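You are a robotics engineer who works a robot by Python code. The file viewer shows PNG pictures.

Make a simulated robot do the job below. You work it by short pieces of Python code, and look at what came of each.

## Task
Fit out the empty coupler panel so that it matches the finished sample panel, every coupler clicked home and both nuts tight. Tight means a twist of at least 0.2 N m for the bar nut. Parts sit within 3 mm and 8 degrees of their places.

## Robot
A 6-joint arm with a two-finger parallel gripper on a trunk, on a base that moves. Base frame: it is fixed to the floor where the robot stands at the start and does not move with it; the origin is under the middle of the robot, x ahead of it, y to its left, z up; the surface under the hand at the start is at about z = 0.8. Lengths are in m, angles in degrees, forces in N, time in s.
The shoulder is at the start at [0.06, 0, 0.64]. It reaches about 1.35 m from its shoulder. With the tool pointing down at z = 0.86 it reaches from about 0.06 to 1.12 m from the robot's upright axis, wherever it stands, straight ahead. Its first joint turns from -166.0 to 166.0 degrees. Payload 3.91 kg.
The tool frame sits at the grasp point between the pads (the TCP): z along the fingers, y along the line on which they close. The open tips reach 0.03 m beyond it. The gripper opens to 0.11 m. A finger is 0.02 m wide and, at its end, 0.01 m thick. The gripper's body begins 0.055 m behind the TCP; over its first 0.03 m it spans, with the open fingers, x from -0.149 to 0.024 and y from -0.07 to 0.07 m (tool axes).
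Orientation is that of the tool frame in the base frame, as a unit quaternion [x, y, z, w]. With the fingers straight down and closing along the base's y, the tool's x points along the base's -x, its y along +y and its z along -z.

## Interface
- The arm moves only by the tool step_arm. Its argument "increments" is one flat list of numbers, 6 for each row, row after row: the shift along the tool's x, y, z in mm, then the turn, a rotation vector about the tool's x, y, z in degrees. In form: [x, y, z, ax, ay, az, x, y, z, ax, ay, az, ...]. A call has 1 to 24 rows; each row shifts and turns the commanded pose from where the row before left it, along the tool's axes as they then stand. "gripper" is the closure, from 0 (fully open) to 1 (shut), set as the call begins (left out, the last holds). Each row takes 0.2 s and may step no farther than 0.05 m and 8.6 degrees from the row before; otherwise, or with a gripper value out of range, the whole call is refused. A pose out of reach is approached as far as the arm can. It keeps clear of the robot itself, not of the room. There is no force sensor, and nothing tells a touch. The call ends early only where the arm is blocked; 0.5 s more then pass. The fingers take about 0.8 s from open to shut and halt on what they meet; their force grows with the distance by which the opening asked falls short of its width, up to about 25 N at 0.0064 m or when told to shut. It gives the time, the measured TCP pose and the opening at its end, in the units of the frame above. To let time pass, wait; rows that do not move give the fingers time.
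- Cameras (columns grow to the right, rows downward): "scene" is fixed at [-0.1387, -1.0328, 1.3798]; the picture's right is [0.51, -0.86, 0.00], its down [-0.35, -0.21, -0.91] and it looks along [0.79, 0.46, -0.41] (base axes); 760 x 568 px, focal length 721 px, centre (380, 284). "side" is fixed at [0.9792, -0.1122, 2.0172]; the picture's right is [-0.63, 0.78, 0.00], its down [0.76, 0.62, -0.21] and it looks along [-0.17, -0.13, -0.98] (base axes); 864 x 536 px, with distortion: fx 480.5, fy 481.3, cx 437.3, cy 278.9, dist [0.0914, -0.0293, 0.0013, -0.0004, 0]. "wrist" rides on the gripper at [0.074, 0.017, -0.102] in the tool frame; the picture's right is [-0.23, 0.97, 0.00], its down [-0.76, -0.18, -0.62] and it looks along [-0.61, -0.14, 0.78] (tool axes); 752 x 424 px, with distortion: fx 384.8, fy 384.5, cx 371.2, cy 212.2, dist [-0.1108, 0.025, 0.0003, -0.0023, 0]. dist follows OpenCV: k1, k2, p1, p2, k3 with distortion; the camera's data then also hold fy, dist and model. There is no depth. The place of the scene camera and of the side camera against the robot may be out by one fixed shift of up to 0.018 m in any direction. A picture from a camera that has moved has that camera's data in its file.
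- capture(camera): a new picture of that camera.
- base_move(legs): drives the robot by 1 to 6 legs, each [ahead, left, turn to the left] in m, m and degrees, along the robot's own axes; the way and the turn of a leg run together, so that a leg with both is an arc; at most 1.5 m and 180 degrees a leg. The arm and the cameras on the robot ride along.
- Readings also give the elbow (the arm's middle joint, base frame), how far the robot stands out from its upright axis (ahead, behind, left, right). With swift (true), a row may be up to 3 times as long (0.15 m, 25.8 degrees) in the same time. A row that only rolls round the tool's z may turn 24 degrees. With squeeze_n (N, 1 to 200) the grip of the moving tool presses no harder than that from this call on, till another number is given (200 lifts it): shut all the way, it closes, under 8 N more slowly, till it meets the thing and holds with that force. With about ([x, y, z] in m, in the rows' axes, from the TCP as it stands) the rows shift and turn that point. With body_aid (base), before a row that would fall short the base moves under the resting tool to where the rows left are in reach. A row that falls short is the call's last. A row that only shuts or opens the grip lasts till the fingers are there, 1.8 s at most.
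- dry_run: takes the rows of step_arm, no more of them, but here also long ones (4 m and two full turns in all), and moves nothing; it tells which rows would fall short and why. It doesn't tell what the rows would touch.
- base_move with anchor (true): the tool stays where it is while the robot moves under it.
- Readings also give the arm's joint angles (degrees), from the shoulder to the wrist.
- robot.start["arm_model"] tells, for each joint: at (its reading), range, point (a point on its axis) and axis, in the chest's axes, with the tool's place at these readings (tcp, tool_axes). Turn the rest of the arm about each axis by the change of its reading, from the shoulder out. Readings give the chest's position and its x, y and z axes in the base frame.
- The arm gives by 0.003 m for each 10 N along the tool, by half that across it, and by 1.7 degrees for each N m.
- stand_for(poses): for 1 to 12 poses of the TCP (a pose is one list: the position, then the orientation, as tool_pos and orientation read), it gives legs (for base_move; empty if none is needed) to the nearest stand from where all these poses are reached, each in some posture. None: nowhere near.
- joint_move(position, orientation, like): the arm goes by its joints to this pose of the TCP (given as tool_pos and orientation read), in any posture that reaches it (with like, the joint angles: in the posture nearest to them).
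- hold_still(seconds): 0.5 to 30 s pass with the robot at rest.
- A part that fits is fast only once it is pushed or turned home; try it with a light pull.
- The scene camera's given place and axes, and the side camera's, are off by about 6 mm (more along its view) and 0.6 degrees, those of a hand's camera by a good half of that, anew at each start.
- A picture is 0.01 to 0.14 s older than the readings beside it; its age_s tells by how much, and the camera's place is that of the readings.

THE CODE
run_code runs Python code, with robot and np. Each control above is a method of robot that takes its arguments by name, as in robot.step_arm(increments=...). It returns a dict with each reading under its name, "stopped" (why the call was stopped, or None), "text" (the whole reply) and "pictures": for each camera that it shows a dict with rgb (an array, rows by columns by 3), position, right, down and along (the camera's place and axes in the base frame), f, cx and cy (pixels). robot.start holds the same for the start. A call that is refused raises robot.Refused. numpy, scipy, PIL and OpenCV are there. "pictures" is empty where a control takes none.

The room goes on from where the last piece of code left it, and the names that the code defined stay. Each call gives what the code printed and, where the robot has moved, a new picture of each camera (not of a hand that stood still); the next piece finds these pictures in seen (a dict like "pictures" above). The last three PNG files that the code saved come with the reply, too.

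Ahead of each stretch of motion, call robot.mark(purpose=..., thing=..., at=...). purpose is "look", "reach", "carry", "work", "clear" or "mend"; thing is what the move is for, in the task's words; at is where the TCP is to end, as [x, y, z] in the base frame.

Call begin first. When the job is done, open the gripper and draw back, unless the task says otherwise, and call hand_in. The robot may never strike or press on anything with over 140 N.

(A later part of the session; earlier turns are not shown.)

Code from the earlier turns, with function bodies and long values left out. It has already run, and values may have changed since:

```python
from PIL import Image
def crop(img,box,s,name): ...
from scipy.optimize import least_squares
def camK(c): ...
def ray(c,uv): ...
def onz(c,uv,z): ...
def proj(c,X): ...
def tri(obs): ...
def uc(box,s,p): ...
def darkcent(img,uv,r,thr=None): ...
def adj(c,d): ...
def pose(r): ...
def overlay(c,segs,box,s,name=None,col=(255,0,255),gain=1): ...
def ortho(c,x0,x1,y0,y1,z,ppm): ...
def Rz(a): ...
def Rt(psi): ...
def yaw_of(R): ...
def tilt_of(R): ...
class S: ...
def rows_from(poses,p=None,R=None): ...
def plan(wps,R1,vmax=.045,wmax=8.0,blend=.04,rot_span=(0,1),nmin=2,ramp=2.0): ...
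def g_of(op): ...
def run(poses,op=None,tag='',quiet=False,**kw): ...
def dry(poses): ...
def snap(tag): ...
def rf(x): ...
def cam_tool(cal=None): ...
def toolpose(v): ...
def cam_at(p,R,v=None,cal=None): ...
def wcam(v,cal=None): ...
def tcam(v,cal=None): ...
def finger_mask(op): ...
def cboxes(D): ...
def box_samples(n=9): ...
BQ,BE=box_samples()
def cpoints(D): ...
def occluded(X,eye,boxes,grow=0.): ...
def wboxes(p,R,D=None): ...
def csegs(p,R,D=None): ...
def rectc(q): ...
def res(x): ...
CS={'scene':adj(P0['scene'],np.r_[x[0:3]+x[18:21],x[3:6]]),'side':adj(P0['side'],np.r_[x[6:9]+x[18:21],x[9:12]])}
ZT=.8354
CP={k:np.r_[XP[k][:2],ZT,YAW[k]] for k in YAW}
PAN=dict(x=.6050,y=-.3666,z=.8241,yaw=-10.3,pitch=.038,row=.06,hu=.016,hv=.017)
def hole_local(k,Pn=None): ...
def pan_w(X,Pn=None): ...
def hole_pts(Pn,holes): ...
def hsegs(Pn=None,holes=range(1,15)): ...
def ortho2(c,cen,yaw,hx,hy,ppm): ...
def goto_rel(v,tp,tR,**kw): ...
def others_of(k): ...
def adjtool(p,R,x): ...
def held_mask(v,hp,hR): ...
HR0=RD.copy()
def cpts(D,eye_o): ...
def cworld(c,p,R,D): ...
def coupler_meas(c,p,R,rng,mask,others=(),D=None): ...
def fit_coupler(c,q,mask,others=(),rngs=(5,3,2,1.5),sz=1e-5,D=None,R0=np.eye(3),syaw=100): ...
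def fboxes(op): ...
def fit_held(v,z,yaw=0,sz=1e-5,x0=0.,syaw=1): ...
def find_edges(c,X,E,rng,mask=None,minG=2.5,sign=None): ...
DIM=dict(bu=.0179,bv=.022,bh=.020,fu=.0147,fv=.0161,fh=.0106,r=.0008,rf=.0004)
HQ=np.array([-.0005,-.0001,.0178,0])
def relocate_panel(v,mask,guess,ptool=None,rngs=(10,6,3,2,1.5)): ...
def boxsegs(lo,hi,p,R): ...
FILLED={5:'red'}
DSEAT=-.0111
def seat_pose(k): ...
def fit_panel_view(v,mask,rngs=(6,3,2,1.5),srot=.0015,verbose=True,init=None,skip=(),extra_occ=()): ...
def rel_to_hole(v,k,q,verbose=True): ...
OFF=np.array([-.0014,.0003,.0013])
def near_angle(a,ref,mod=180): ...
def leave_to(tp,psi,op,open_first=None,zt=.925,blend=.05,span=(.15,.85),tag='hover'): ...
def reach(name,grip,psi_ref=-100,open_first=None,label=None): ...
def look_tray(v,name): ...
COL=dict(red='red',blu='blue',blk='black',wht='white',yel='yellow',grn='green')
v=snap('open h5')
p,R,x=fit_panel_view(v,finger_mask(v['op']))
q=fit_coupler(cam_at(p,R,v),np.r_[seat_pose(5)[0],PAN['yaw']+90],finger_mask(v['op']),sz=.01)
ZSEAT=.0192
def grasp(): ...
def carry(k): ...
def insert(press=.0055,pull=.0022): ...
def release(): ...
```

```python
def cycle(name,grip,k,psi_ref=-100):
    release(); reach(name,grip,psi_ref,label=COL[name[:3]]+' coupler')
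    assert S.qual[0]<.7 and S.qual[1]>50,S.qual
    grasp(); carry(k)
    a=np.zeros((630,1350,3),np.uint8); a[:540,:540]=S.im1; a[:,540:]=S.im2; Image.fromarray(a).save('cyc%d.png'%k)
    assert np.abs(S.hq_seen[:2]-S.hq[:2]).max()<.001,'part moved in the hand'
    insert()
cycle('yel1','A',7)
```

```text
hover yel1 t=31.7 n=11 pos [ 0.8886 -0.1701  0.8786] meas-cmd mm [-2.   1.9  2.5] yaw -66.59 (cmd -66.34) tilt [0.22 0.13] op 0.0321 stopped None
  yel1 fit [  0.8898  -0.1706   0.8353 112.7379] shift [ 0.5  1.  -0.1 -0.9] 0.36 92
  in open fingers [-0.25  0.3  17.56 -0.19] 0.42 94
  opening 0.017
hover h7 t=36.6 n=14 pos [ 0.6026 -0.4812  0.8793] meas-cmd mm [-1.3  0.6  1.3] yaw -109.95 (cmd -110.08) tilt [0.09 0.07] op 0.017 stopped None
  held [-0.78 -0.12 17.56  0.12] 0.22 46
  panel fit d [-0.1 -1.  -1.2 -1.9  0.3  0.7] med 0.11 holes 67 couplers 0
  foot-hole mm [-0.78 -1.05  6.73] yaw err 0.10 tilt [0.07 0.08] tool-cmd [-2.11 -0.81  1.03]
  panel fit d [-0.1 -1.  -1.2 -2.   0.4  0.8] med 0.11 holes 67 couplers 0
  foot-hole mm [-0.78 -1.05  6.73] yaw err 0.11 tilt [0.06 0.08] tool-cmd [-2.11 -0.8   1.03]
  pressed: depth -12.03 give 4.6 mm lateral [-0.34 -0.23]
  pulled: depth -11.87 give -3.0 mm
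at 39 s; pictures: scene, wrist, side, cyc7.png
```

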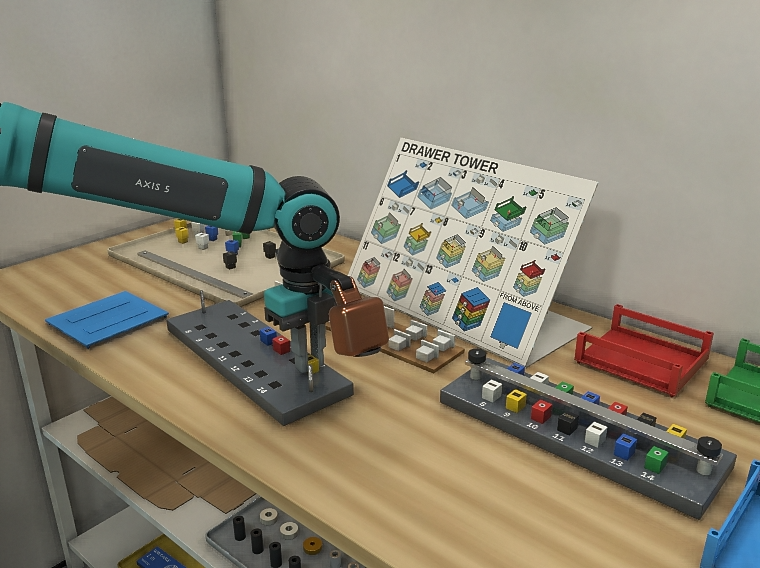

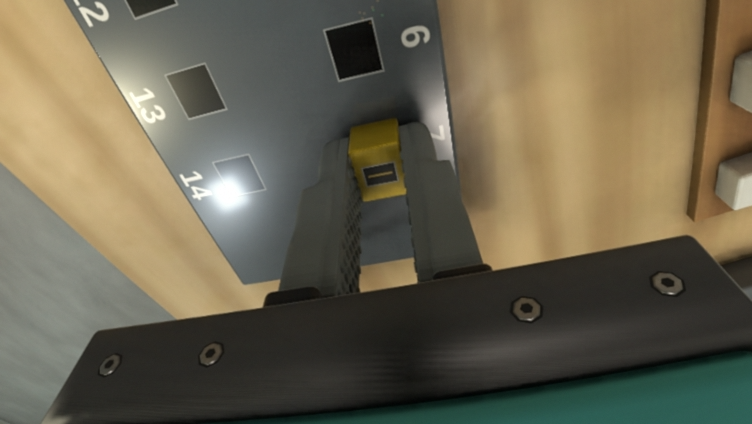

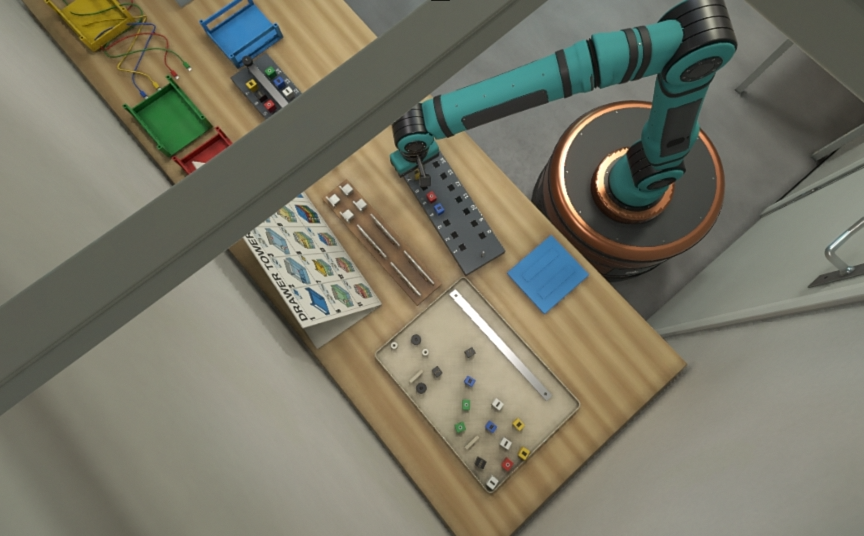

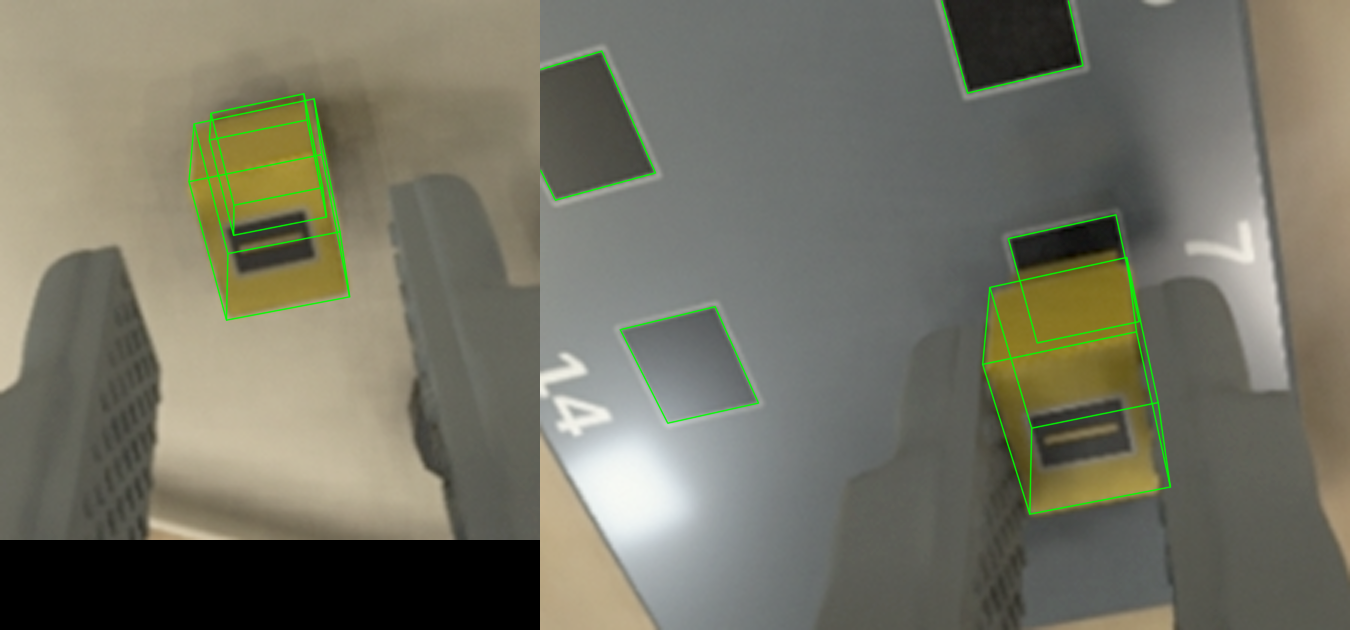

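```python
for a,b in [((655,567),(515,38)),((1217,330),(78,425)),((42,298),(1100,672))]:
    print(tri([(CS['scene'],uc((100,190),5,a)),(CS['side'],uc((360,270),5,b))]))
for b in [(650,1113),(600,1060),(700,1070)]: print('rim',onz(CS['side'],uc((360,270),5,b),.815))
print('side edge',onz(CS['side'],[(686,367),(510,536)],.803),'wall foot',onz(CS['side'],[uc((560,120),4,(350,800)),uc((560,120),4,(800,390))],0))
tp=np.r_[CP['wht3'][:2],ZT+.042]-OFF
ps=plan([np.r_[S.p[:2],.925],np.r_[tp[:2],.925],tp],Rt(-90),blend=.05,rot_span=(.15,.85)); print(len(ps)); dry(ps)
```

```text
(array([ 0.7379, -0.2154,  0.8128]), [array([ 1.5, -0. ]), array([ 1. , -0.1])])
(array([ 1.0262, -0.2637,  0.8135]), [array([ 0.1, -0. ]), array([0.1, 0. ])])
(array([0.8072, 0.1896, 0.8122]), [array([-0.3, -0. ]), array([-0.3,  0. ])])
rim [1.0952 0.1404 0.815 ]
rim [1.0922 0.1093 0.815 ]
rim [1.0665 0.1474 0.815 ]
side edge [[0.5724 0.3382 0.803 ]
 [1.1383 0.2323 0.803 ]] wall foot [[ 0.2321  0.4132  0.    ]
 [-0.4299  0.5289  0.    ]]
21
every row is in reach
at 39 s; pictures: scene, wrist, side
```

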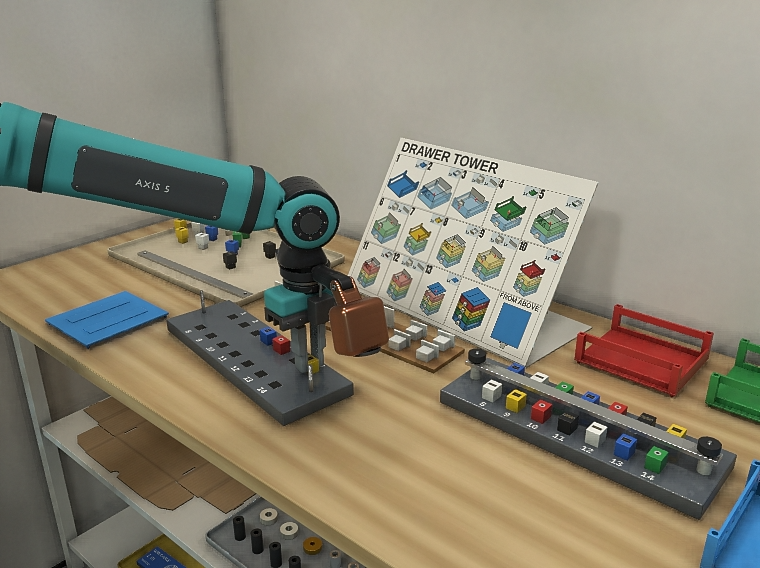

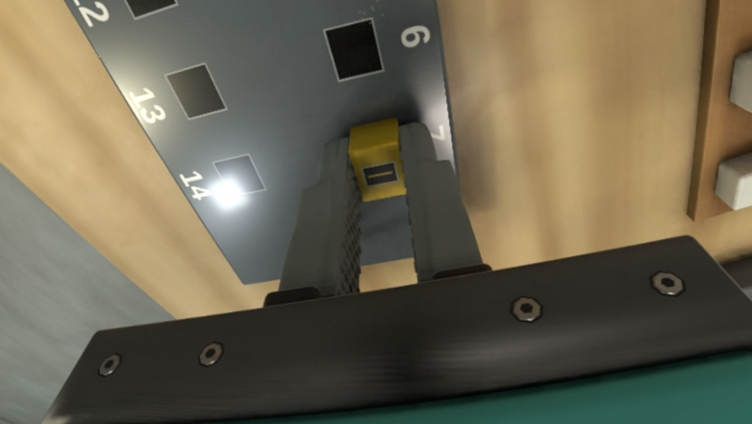

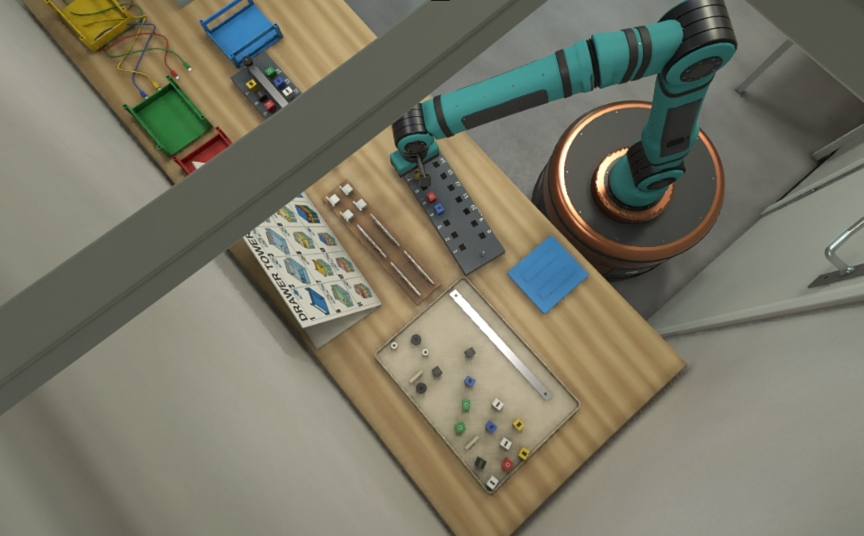

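```python
def insert(press=.0055,pull=.0016):
    k=S.k; d,dy,p,R=S.rel
    assert np.linalg.norm(d[:2])<.004 and abs(dy)<2 and S.fitq[0]<.35,(d,dy,S.fitq)
    base=S.p-d; R1=Rt(yaw_of(S.R)-dy); seat=base+[0,0,DSEAT]
    robot.mark(purpose='work',thing='click %s coupler home in hole %d'%(COL[S.name[:3]],k),at=[float(a) for a in seat+OFF])
    ps=[(base+[0,0,z],R1) for z in(.0035,.0005,-.004,DSEAT+.001,DSEAT-press*.7,DSEAT-press)]
    r=run(ps,tag='press',quiet=True)
    v=snap('press h%d'%k); d1,_,p1,_=rel_to_hole(v,k,S.hq,False); give=(p1-v['cp']-(p-S.v['cp']))[2]
    print('  pressed: depth %.2f give %.1f mm lateral'%(d1[2]*1e3,give*1e3),np.round(d1[:2]*1e3,2),S.fitq)
    assert d1[2]<-.0098,'not down'
    seat=base+[0,0,d1[2]]
    r=run([(seat+[0,0,-.001],R1),(seat+[0,0,pull],R1)],tag='pull',quiet=True)
    v=snap('pull h%d'%k); d2,_,p2,_=rel_to_hole(v,k,S.hq,False); give=(p2-v['cp']-(p-S.v['cp']))[2]
    print('  pulled: depth %.2f give %.1f mm'%(d2[2]*1e3,give*1e3))
    assert d2[2]-d1[2]<.0006,'came up'
    FILLED[k]=COL[S.name[:3]]
release(); reach('red2','B',label='red coupler'); Image.fromarray(S.im1).save('a.png')
c=wcam(S.v); mask=finger_mask(S.v['op'])
```

```text
hover red2 t=44.5 n=20 pos [1.0228 0.1336 0.8805] meas-cmd mm [-0.5  1.7  4.4] yaw -90.16 (cmd -90.00) tilt [0.24 0.08] op 0.0339 stopped None
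  red2 fit [ 1.0228  0.1318  0.8354 -0.6145] shift [ 0.9 -0.4 -0.  -0.6] 0.3 101
at 45 s; pictures: scene, wrist, side, a.png
```

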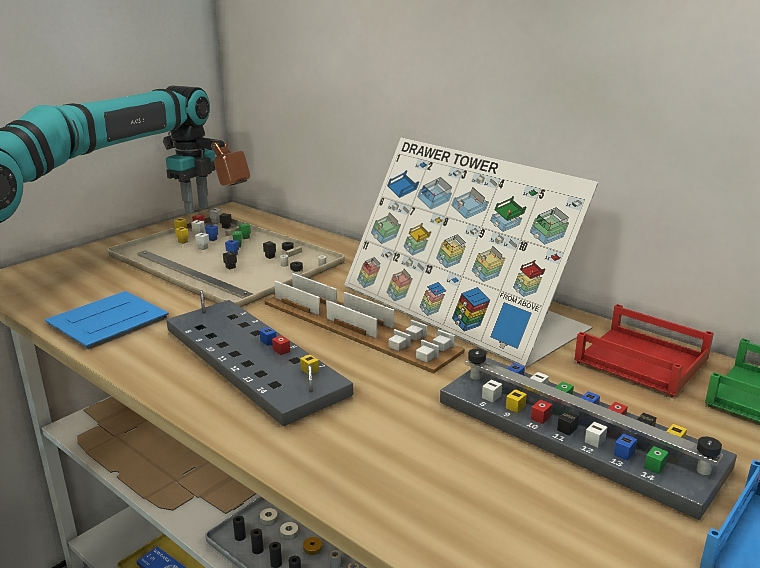

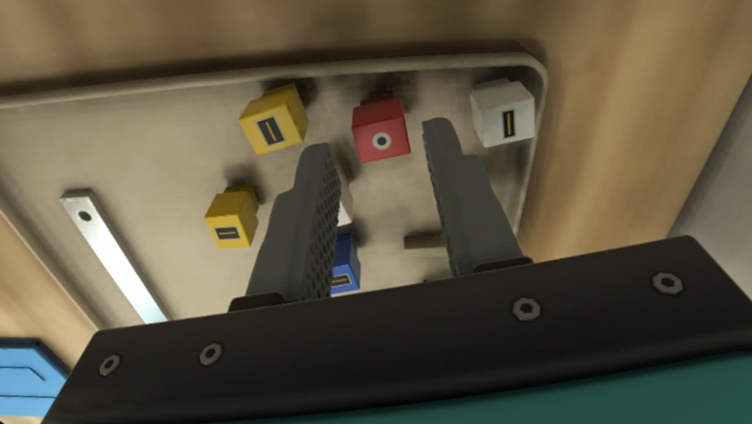

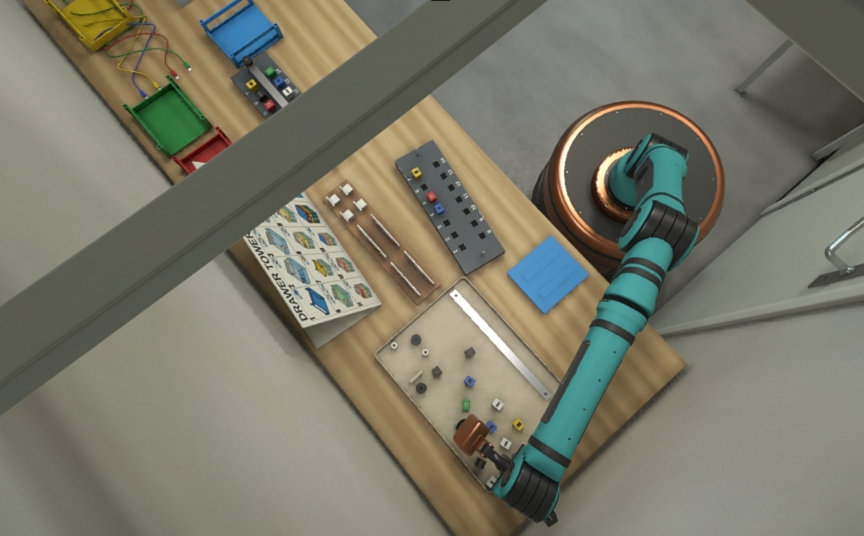

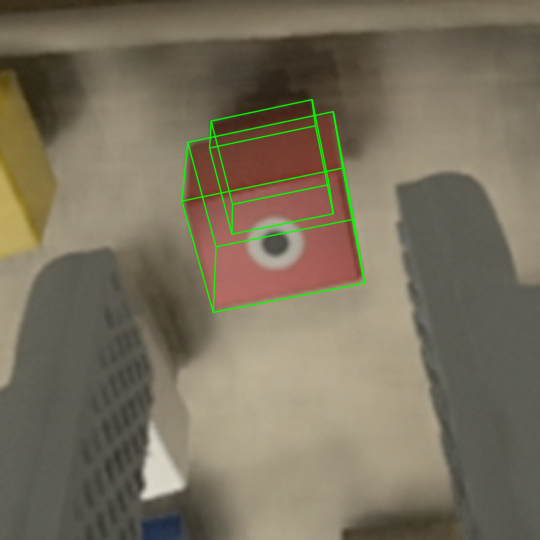

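```python
for k in('yel3','wht3','yel2'):
    q,e,n=fit_coupler(c,CP[k],mask,others_of(k),rngs=(6,4,2,1.5),sz=.0005); print(k,q,CP[k],e,n)
    if e<.6 and n>50: CP[k]=np.r_[q[:2],ZT,q[3]]
def grasp():
    q,v=S.q,S.v; hy=0 if S.grip=='A' else 90
    psi=near_angle(q[3]+hy,yaw_of(S.R))
    cp,cR=goto_rel(v,np.r_[q[:2],q[2]+.0175],Rt(psi)); cR=Rt(yaw_of(cR))
    assert np.linalg.norm((cp-S.p)[:2])<.008 and abs(cp[2]-.8505)<.005,(cp,S.p)
    run(plan([cp+[0,0,.016],cp],cR,vmax=.014,blend=.008,rot_span=(0,.6)),tag='down',quiet=True)
    v=snap('at '+S.name)
    hq,e,n=fit_coupler(tcam(v),[0,0,.0175,hy],finger_mask(v['op']),rngs=(4,2.5,1.5,1.5),sz=.0005,R0=HR0)
    print('  in open fingers',np.round(hq*[1e3,1e3,1e3,1],2),e,n)
    assert abs(hq[1])<.003 and abs(hq[0])<.003
    S.hq=np.array([hq[0],-.0001,hq[2],hy])
    r=run([(S.p,S.R)],op=0,tag='close',quiet=True)
    w=.0173 if S.grip=='A' else .0213
    print('  opening',r['opening']); assert abs(r['opening']-w)<.0012
    CP.pop(S.name)
def finish(k):
    grasp(); carry(k)
    a=np.zeros((630,1350,3),np.uint8); a[:540,:540]=S.im1; a[:,540:]=S.im2; Image.fromarray(a).save('cyc%d.png'%k)
    assert np.abs(S.hq_seen[:2]-S.hq[:2]).max()<.001,'part moved in the hand'
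    insert()
finish(10)
```

```text
yel3 [0.9797 0.1468 0.8352 3.6985] [0.979  0.1473 0.8354 5.    ] 0.33 91
wht3 [1.075  0.1279 0.8354 1.7006] [1.0738 0.1284 0.8354 0.    ] 0.24 92
yel2 [ 0.937   0.1002  0.8357 81.2393] [ 0.9368  0.101   0.8354 83.    ] 0.23 90
  in open fingers [ 0.04  0.4  16.75 90.24] 0.35 101
  opening 0.0207
hover h10 t=50.8 n=18 pos [ 0.5988 -0.3149  0.8779] meas-cmd mm [-0.9  3.4  0.8] yaw -20.15 (cmd -20.08) tilt [0.13 0.09] op 0.0207 stopped None
  held [-0.11 -0.26 16.75 90.21] 0.32 49
  panel fit d [-0.2 -0.2 -1.   2.7 -1.1 -3. ] med 0.10 holes 177 couplers 62
  foot-hole mm [-0.27  1.02  7.13] yaw err -0.08 tilt [0.2  0.15] tool-cmd [-1.55  1.15  1.43]
  pressed: depth -11.56 give 5.0 mm lateral [ 0.06 -0.42] (0.08709416643216686, 160, 20)
  pulled: depth -11.22 give -1.3 mm
at 53 s; pictures: scene, wrist, side, cyc10.png
```

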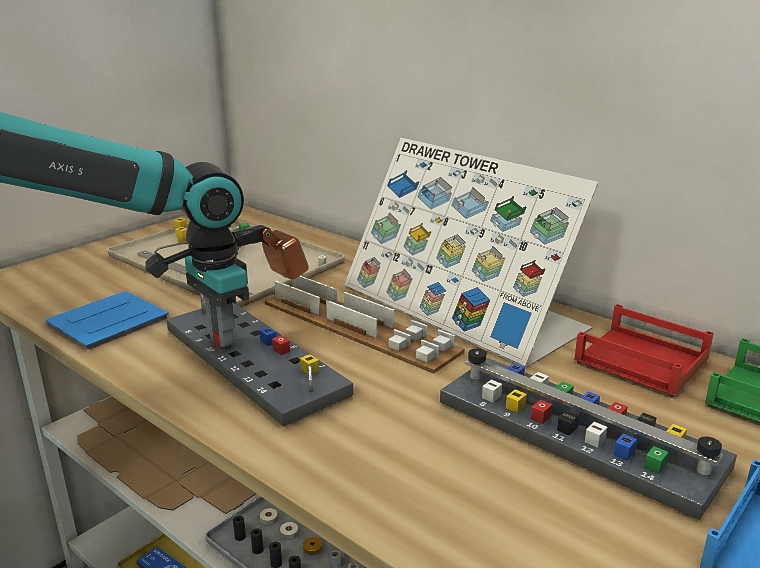

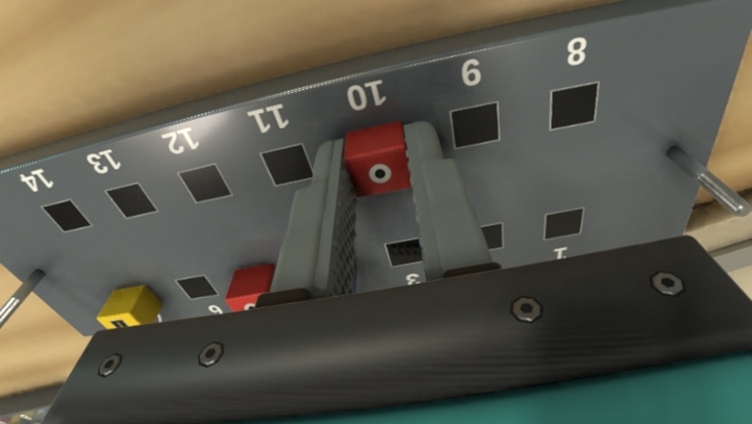

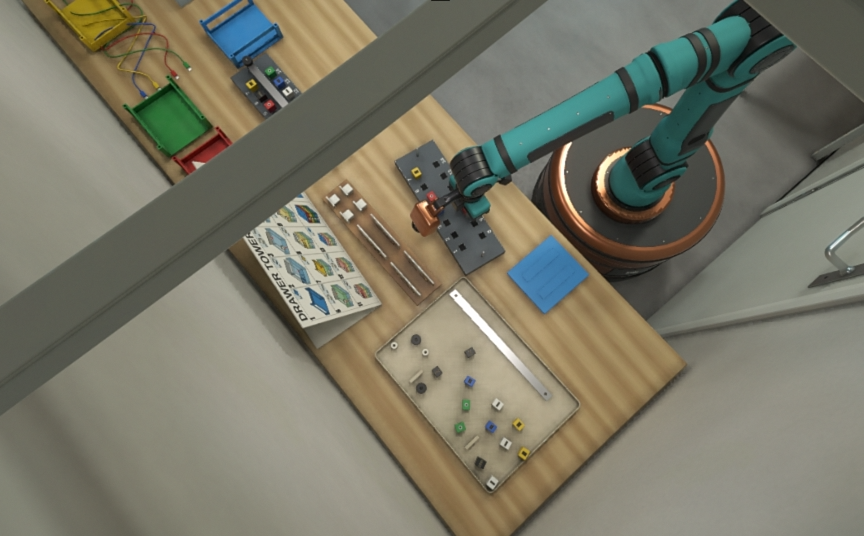

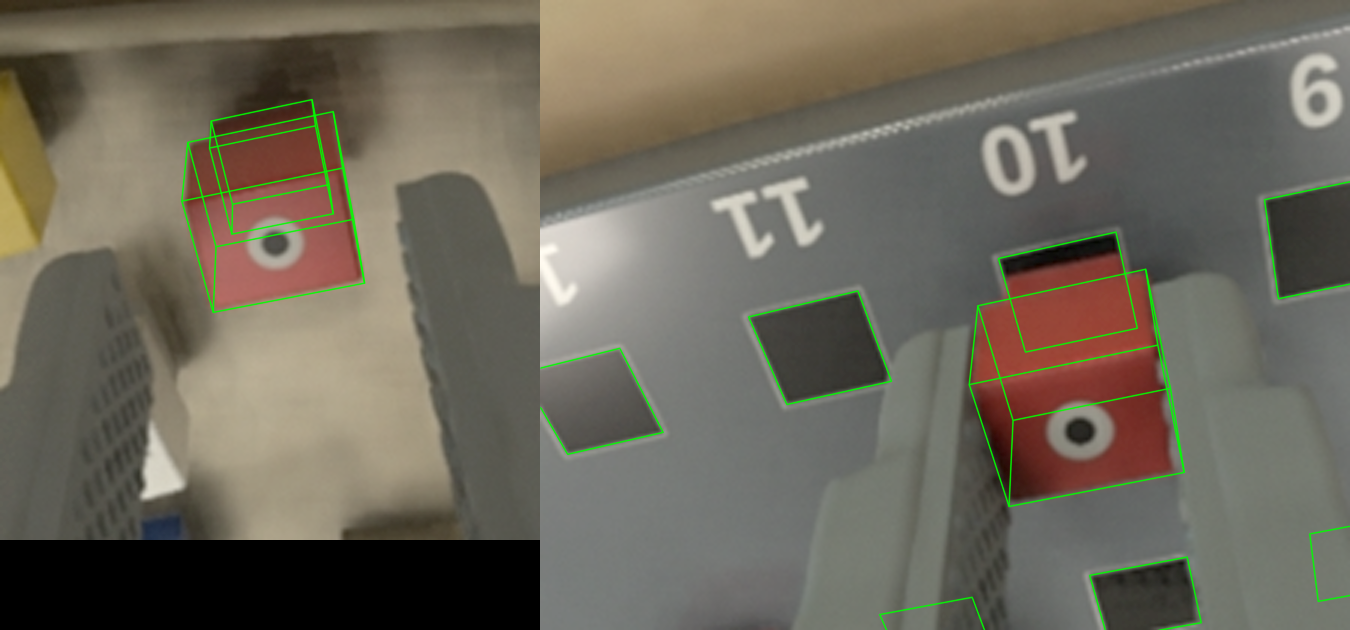

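```python
def cycle(name,grip,k,psi_ref=-100):
    release(); reach(name,grip,psi_ref,label=COL[name[:3]]+' coupler')
    Image.fromarray(S.im1).save('cyc%d.png'%k)
    assert S.qual[0]<.7 and S.qual[1]>50,S.qual
    finish(k)
cycle('wht3','B',8)
```

```text
hover wht3 t=58.2 n=18 pos [1.0749 0.1299 0.881 ] meas-cmd mm [-1.5  2.3  4.9] yaw -88.38 (cmd -88.30) tilt [0. 0.] op 0.034 stopped None
  wht3 fit [ 1.0746  0.1271  0.8339 -1.271 ] shift [-0.4 -0.8 -1.5 -3. ] 0.61 101
  in open fingers [ 2.65  1.05 13.41 88.15] 0.42 101
  opening 0.0208
hover h8 t=64.8 n=18 pos [ 0.6272 -0.2461  0.8748] meas-cmd mm [-1.1  1.6  1. ] yaw -20.15 (cmd -20.08) tilt [-0.02 -0.11] op 0.0208 stopped None
  held [ 2.56 -0.14 13.41 89.65] 0.23 65
  panel fit d [-1.7 -0.8 -1.4  3.1  0.2 -3.5] med 0.11 holes 115 couplers 211
  foot-hole mm [-0.23 -0.36  6.59] yaw err -0.29 tilt [0.05 0.12] tool-cmd [-1.54 -0.11  0.89]
  pressed: depth -11.69 give 4.9 mm lateral [ 0.28 -0.25] (0.12451413323604411, 91, 124)
  pulled: depth -11.36 give -1.3 mm
at 67 s; pictures: scene, wrist, side, cyc8.png
```

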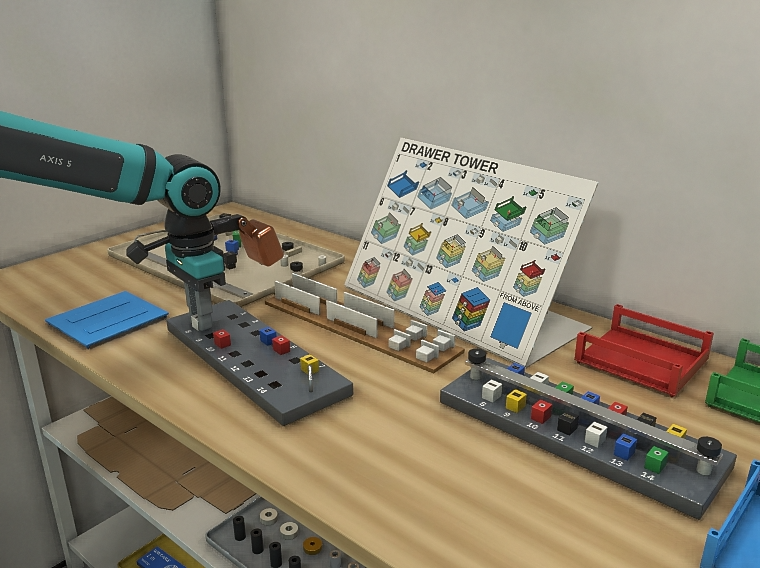

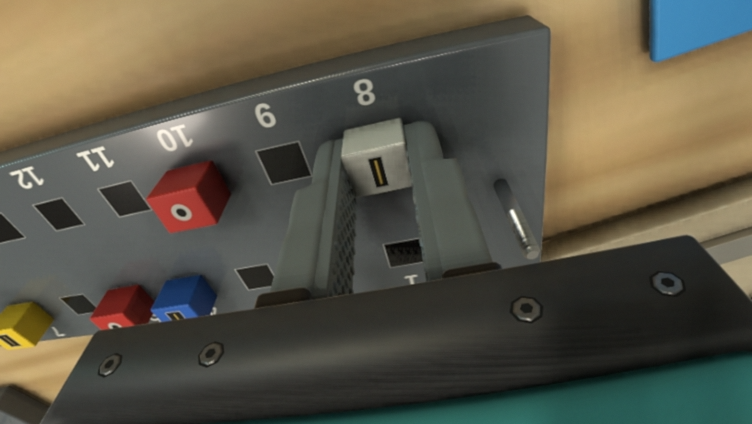

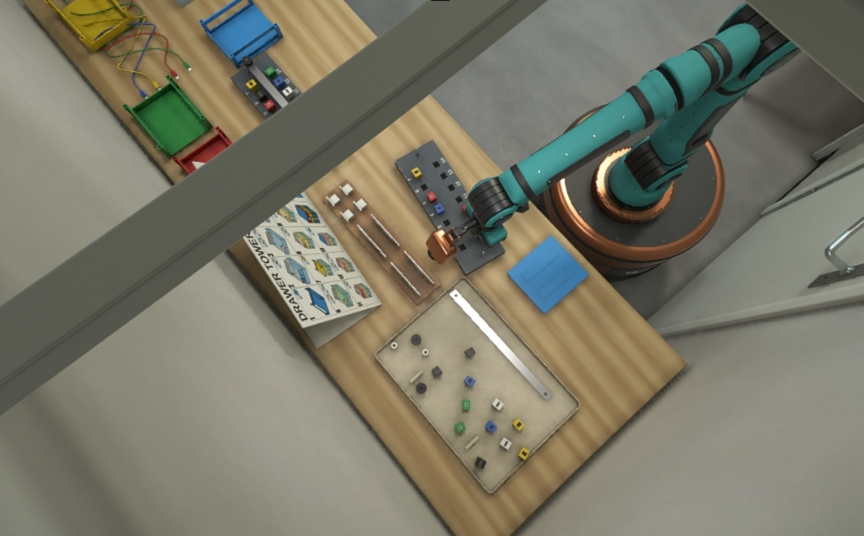

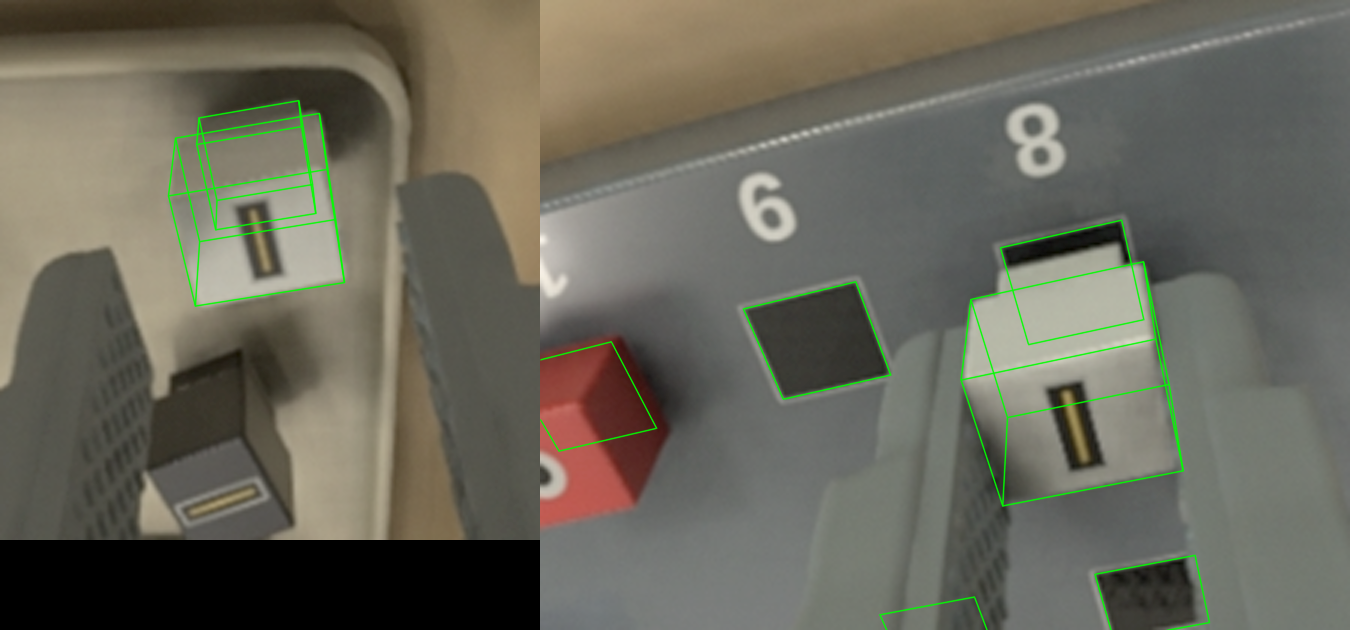

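```python
def look_tray(v,name):
    c=wcam(v); mask=finger_mask(v['op']); q0=CP[name]; best=None
    for dyaw in(0,-5,5):
        for rngs in((8,5,3,2,1.5),(4,3,2,1.5)):
            q,e,n=fit_coupler(c,q0+[0,0,0,dyaw],mask,others_of(name),rngs=rngs,sz=.0002)
            if best is None or e/n**.5<best[1]/best[2]**.5: best=(q,e,n)
    q,e,n=best; print('  %s fit'%name,q,'shift',np.round((q-q0)*[1e3,1e3,1e3,1],1),e,n)
    S.q=q; S.v=v; S.qual=(e,n)
    S.im1=overlay(c,csegs(q[:3],Rz(q[3])),(290,60,470,240),3,col=(0,255,0),gain=1.4)
    return q
cycle('grn2','B',14)
```

```text
hover grn2 t=72.8 n=21 pos [1.0286 0.0016 0.8782] meas-cmd mm [-0.2  2.6  2.1] yaw -125.23 (cmd -125.00) tilt [-0.05  0.1 ] op 0.034 stopped None
  grn2 fit [  1.027   -0.0006   0.8348 -31.5141] shift [-0.4  0.2 -0.6  3.5] 0.43 101
  in open fingers [ 1.33 -0.01 18.11 89.9 ] 0.29 101
  opening 0.0209
hover h14 t=79.6 n=22 pos [ 0.5462 -0.4592  0.8796] meas-cmd mm [-2.4  2.6  1.1] yaw -20.39 (cmd -20.08) tilt [ 0.32 -0.17] op 0.0207 stopped None
  held [ 1.13 -0.15 18.11 89.93] 0.24 54
  panel fit d [-1.7 -1.2 -0.9 10.3  2.   1.1] med 0.10 holes 87 couplers 167
  foot-hole mm [-0.53 -0.39  6.1 ] yaw err -0.33 tilt [0.69 0.06] tool-cmd [-1.88 -0.68  0.39]
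  pressed: depth -11.93 give 4.7 mm lateral [0.33 0.03] (0.07384740794227207, 78, 57)
  pulled: depth -11.67 give -1.3 mm
at 82 s; pictures: scene, wrist, side, cyc14.png
```

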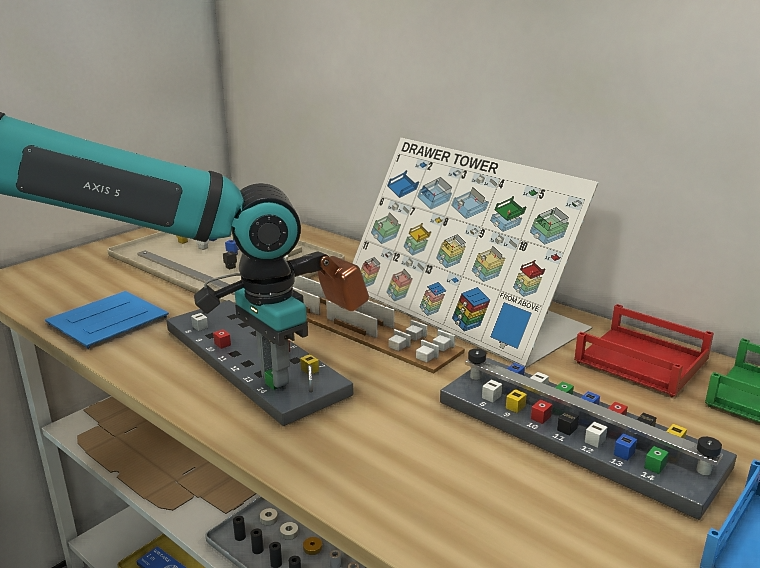

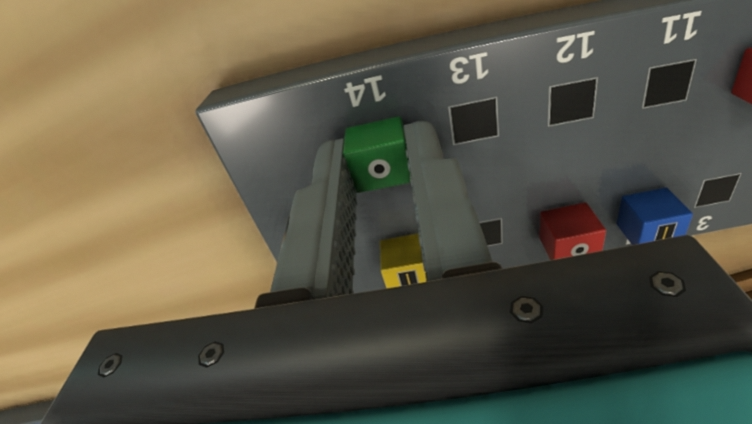

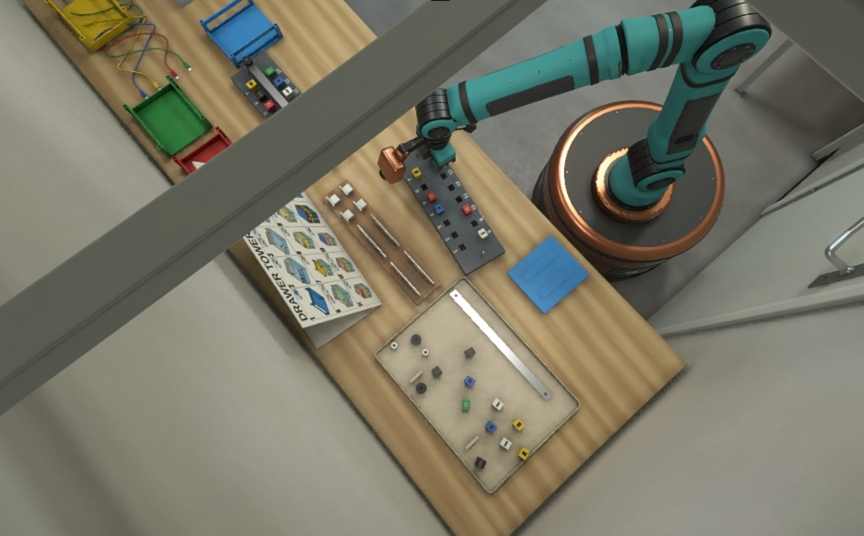

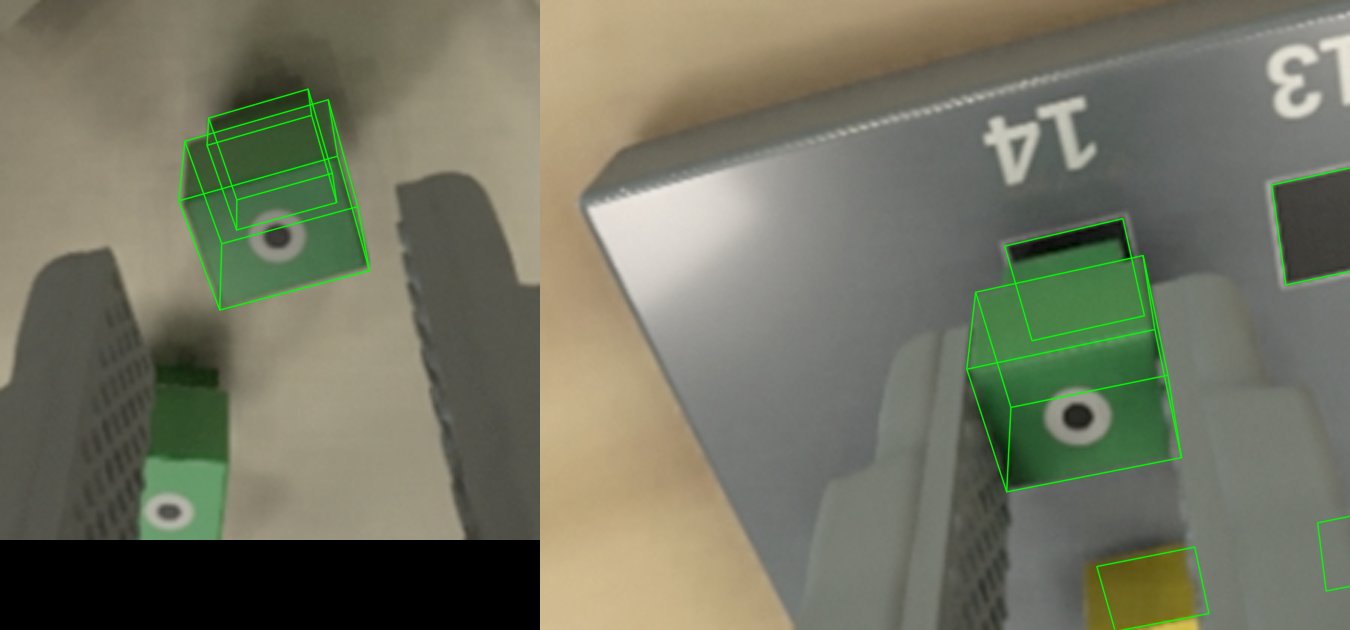

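```python
cycle('blk1','A',6,psi_ref=-60)
cycle('blu2','A',13)
```

```text
hover blk1 t=86.4 n=15 pos [ 0.8784 -0.0869  0.8783] meas-cmd mm [-0.6  1.8  2.2] yaw -21.32 (cmd -21.44) tilt [-0.11  0.02] op 0.0323 stopped None
  blk1 fit [  0.8799  -0.0877   0.8359 -21.2606] shift [2.2 0.7 0.5 0.2] 0.5 92
  in open fingers [-0.46  0.83 16.56  0.09] 0.4 94
  opening 0.0168
hover h6 t=92.5 n=19 pos [ 0.6146 -0.4458  0.8785] meas-cmd mm [-2.5  0.1  1.5] yaw -109.95 (cmd -110.08) tilt [0.41 0.01] op 0.0168 stopped None
  held [ 0.08  0.18 16.56 -0.07] 0.42 57
  panel fit d [-1.4 -1.5 -1.6 -0.7 -0.   0.2] med 0.13 holes 48 couplers 93
  foot-hole mm [-1.55 -1.54  6.58] yaw err 0.15 tilt [0.39 0.02] tool-cmd [-2.93 -1.56  0.88]
  pressed: depth -10.87 give 5.7 mm lateral [-0.44 -0.07] (0.13425480029952006, 46, 101)
  pulled: depth -10.82 give -1.6 mm
hover blu2 t=98.8 n=15 pos [ 0.9322 -0.046   0.8797] meas-cmd mm [-0.   2.3  3.6] yaw -80.59 (cmd -80.35) tilt [-0.07 -0.09] op 0.032 stopped None
  blu2 fit [ 0.9314 -0.0478  0.8363 97.4089] shift [ 0.6  0.2  0.9 -2.2] 0.23 92
  in open fingers [ 1.38  0.08 16.57  0.98] 0.37 94
  opening 0.0168
hover h13 t=104.8 n=17 pos [ 0.5579 -0.4247  0.8778] meas-cmd mm [-2.1  2.3  0.8] yaw -110.04 (cmd -110.08) tilt [0. 0.] op 0.0168 stopped None
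  held [ 0.65  0.11 16.57  0.1 ] 0.2 58
  panel fit d [-1.3 -1.7 -0.8 -0.7 -0.7 -0.5] med 0.10 holes 26 couplers 166
  foot-hole mm [-1.23 -0.43  5.68] yaw err 0.00 tilt [-0.04  0.01] tool-cmd [-2.63 -0.1  -0.02]
  pressed: depth -12.05 give 4.6 mm lateral [-0.21  0.25] (0.10078546300254371, 20, 172)
  pulled: depth -11.72 give -1.3 mm
at 107 s; pictures: scene, wrist, side, cyc6.png, cyc13.png
```

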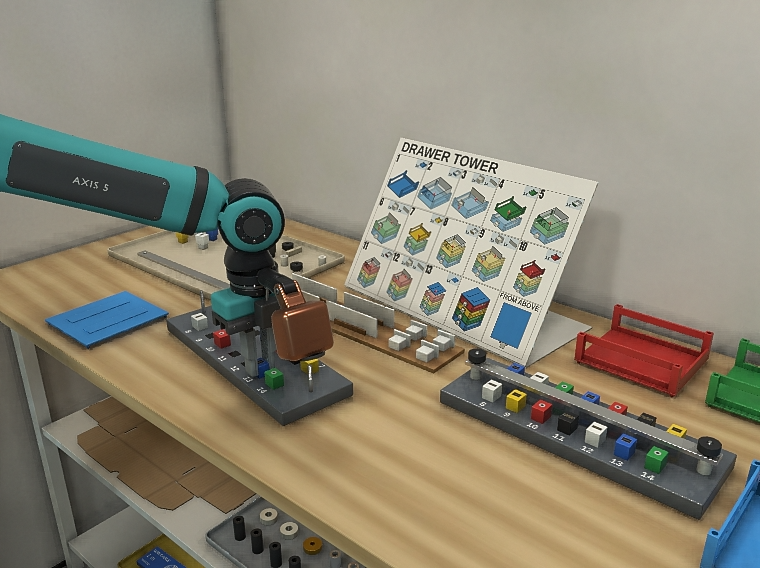

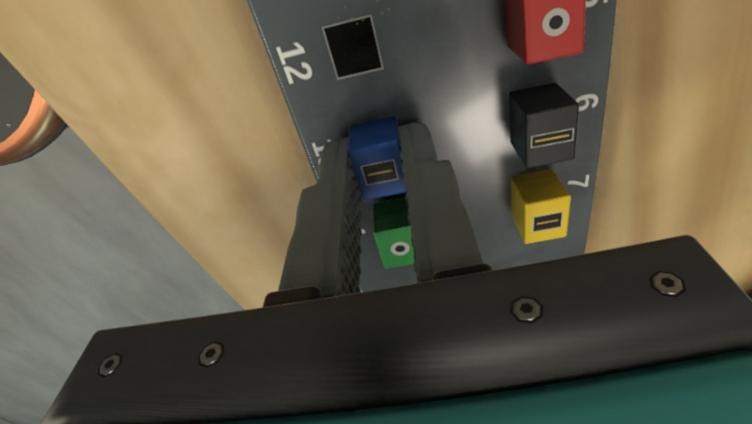

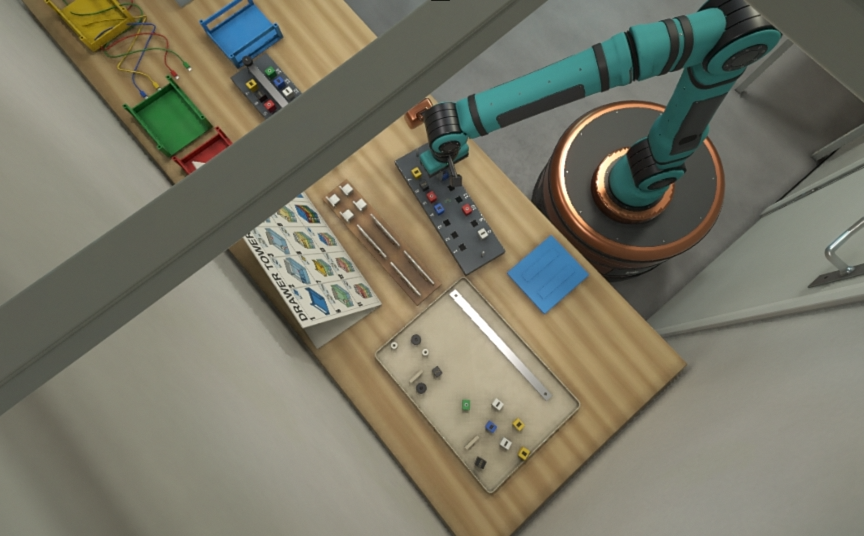

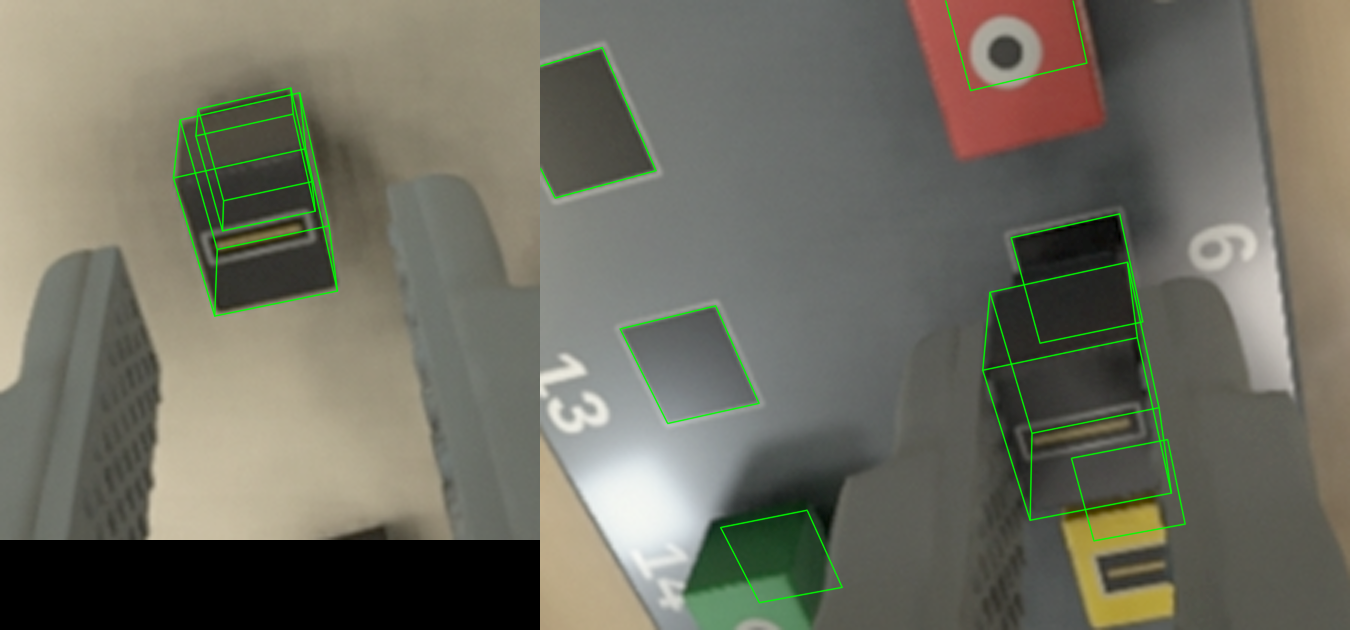

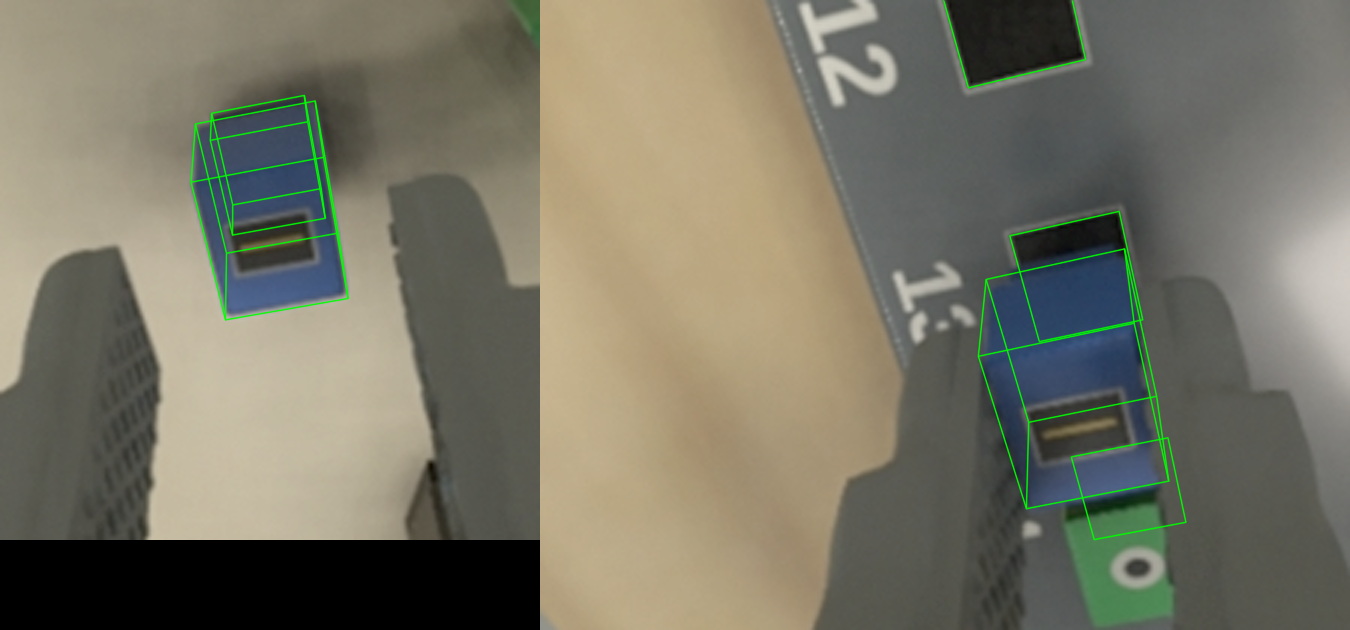

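```python
OFF=np.array([-.0018,-.0002,.0012])
cycle('wht1','A',12)
cycle('blk2','A',11)
```

```text
hover wht1 t=113.1 n=17 pos [0.9314 0.0379 0.8778] meas-cmd mm [-1.8  1.6  1.6] yaw -90.32 (cmd -90.00) tilt [-0.   -0.16] op 0.0317 stopped None
  wht1 fit [ 0.9332  0.0358  0.8355 89.2952] shift [ 1.8 -0.3  0.1 -0.7] 0.52 91
  in open fingers [-0.61 -0.11 17.33  0.74] 0.42 92
  opening 0.0169
hover h12 t=119.0 n=17 pos [ 0.5732 -0.3895  0.8795] meas-cmd mm [-1.  -0.6  1.7] yaw -109.95 (cmd -110.08) tilt [0.03 0.16] op 0.0169 stopped None
  held [-0.44 -0.07 17.33 -0.06] 0.21 58
  panel fit d [-0.5 -1.4 -0.8  0.2 -1.4 -4.4] med 0.12 holes 27 couplers 195
  foot-hole mm [-0.54 -1.43  6.43] yaw err 0.13 tilt [0.16 0.32] tool-cmd [-2.07 -1.77  0.63]
  pressed: depth -11.47 give 5.1 mm lateral [-0.28 -0.49] (0.1130509303501911, 20, 169)
  pulled: depth -11.45 give -1.6 mm
hover blk2 t=125.4 n=14 pos [ 0.9658 -0.1186  0.8788] meas-cmd mm [-0.3  2.3  2.6] yaw -105.21 (cmd -105.00) tilt [-0.02 -0.16] op 0.0318 stopped None
  blk2 fit [ 0.9635 -0.1216  0.8354 74.4714] shift [-0.9 -0.5  0.  -0.5] 0.35 91
  in open fingers [ 0.07  0.12 17.41  0.92] 0.41 94
  opening 0.0172
hover h11 t=130.3 n=15 pos [ 0.5848 -0.3513  0.88  ] meas-cmd mm [-2.2  2.4  2.1] yaw -109.95 (cmd -110.08) tilt [ 0.23 -0.12] op 0.0172 stopped None
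  held [ 0.47  0.21 17.41 -0.27] 0.34 57
  panel fit d [-0.7 -0.5 -0.   3.7 -0.4 -0.2] med 0.13 holes 16 couplers 229
  foot-hole mm [-0.39 -0.23  7.17] yaw err 0.06 tilt [0.34 0.02] tool-cmd [-2.17 -0.72  1.37]
  pressed: depth -11.34 give 5.3 mm lateral [-0.13 -0.26] (0.1208349145638824, 12, 203)
  pulled: depth -11.17 give -1.4 mm
at 132 s; pictures: scene, wrist, side, cyc12.png, cyc11.png
```

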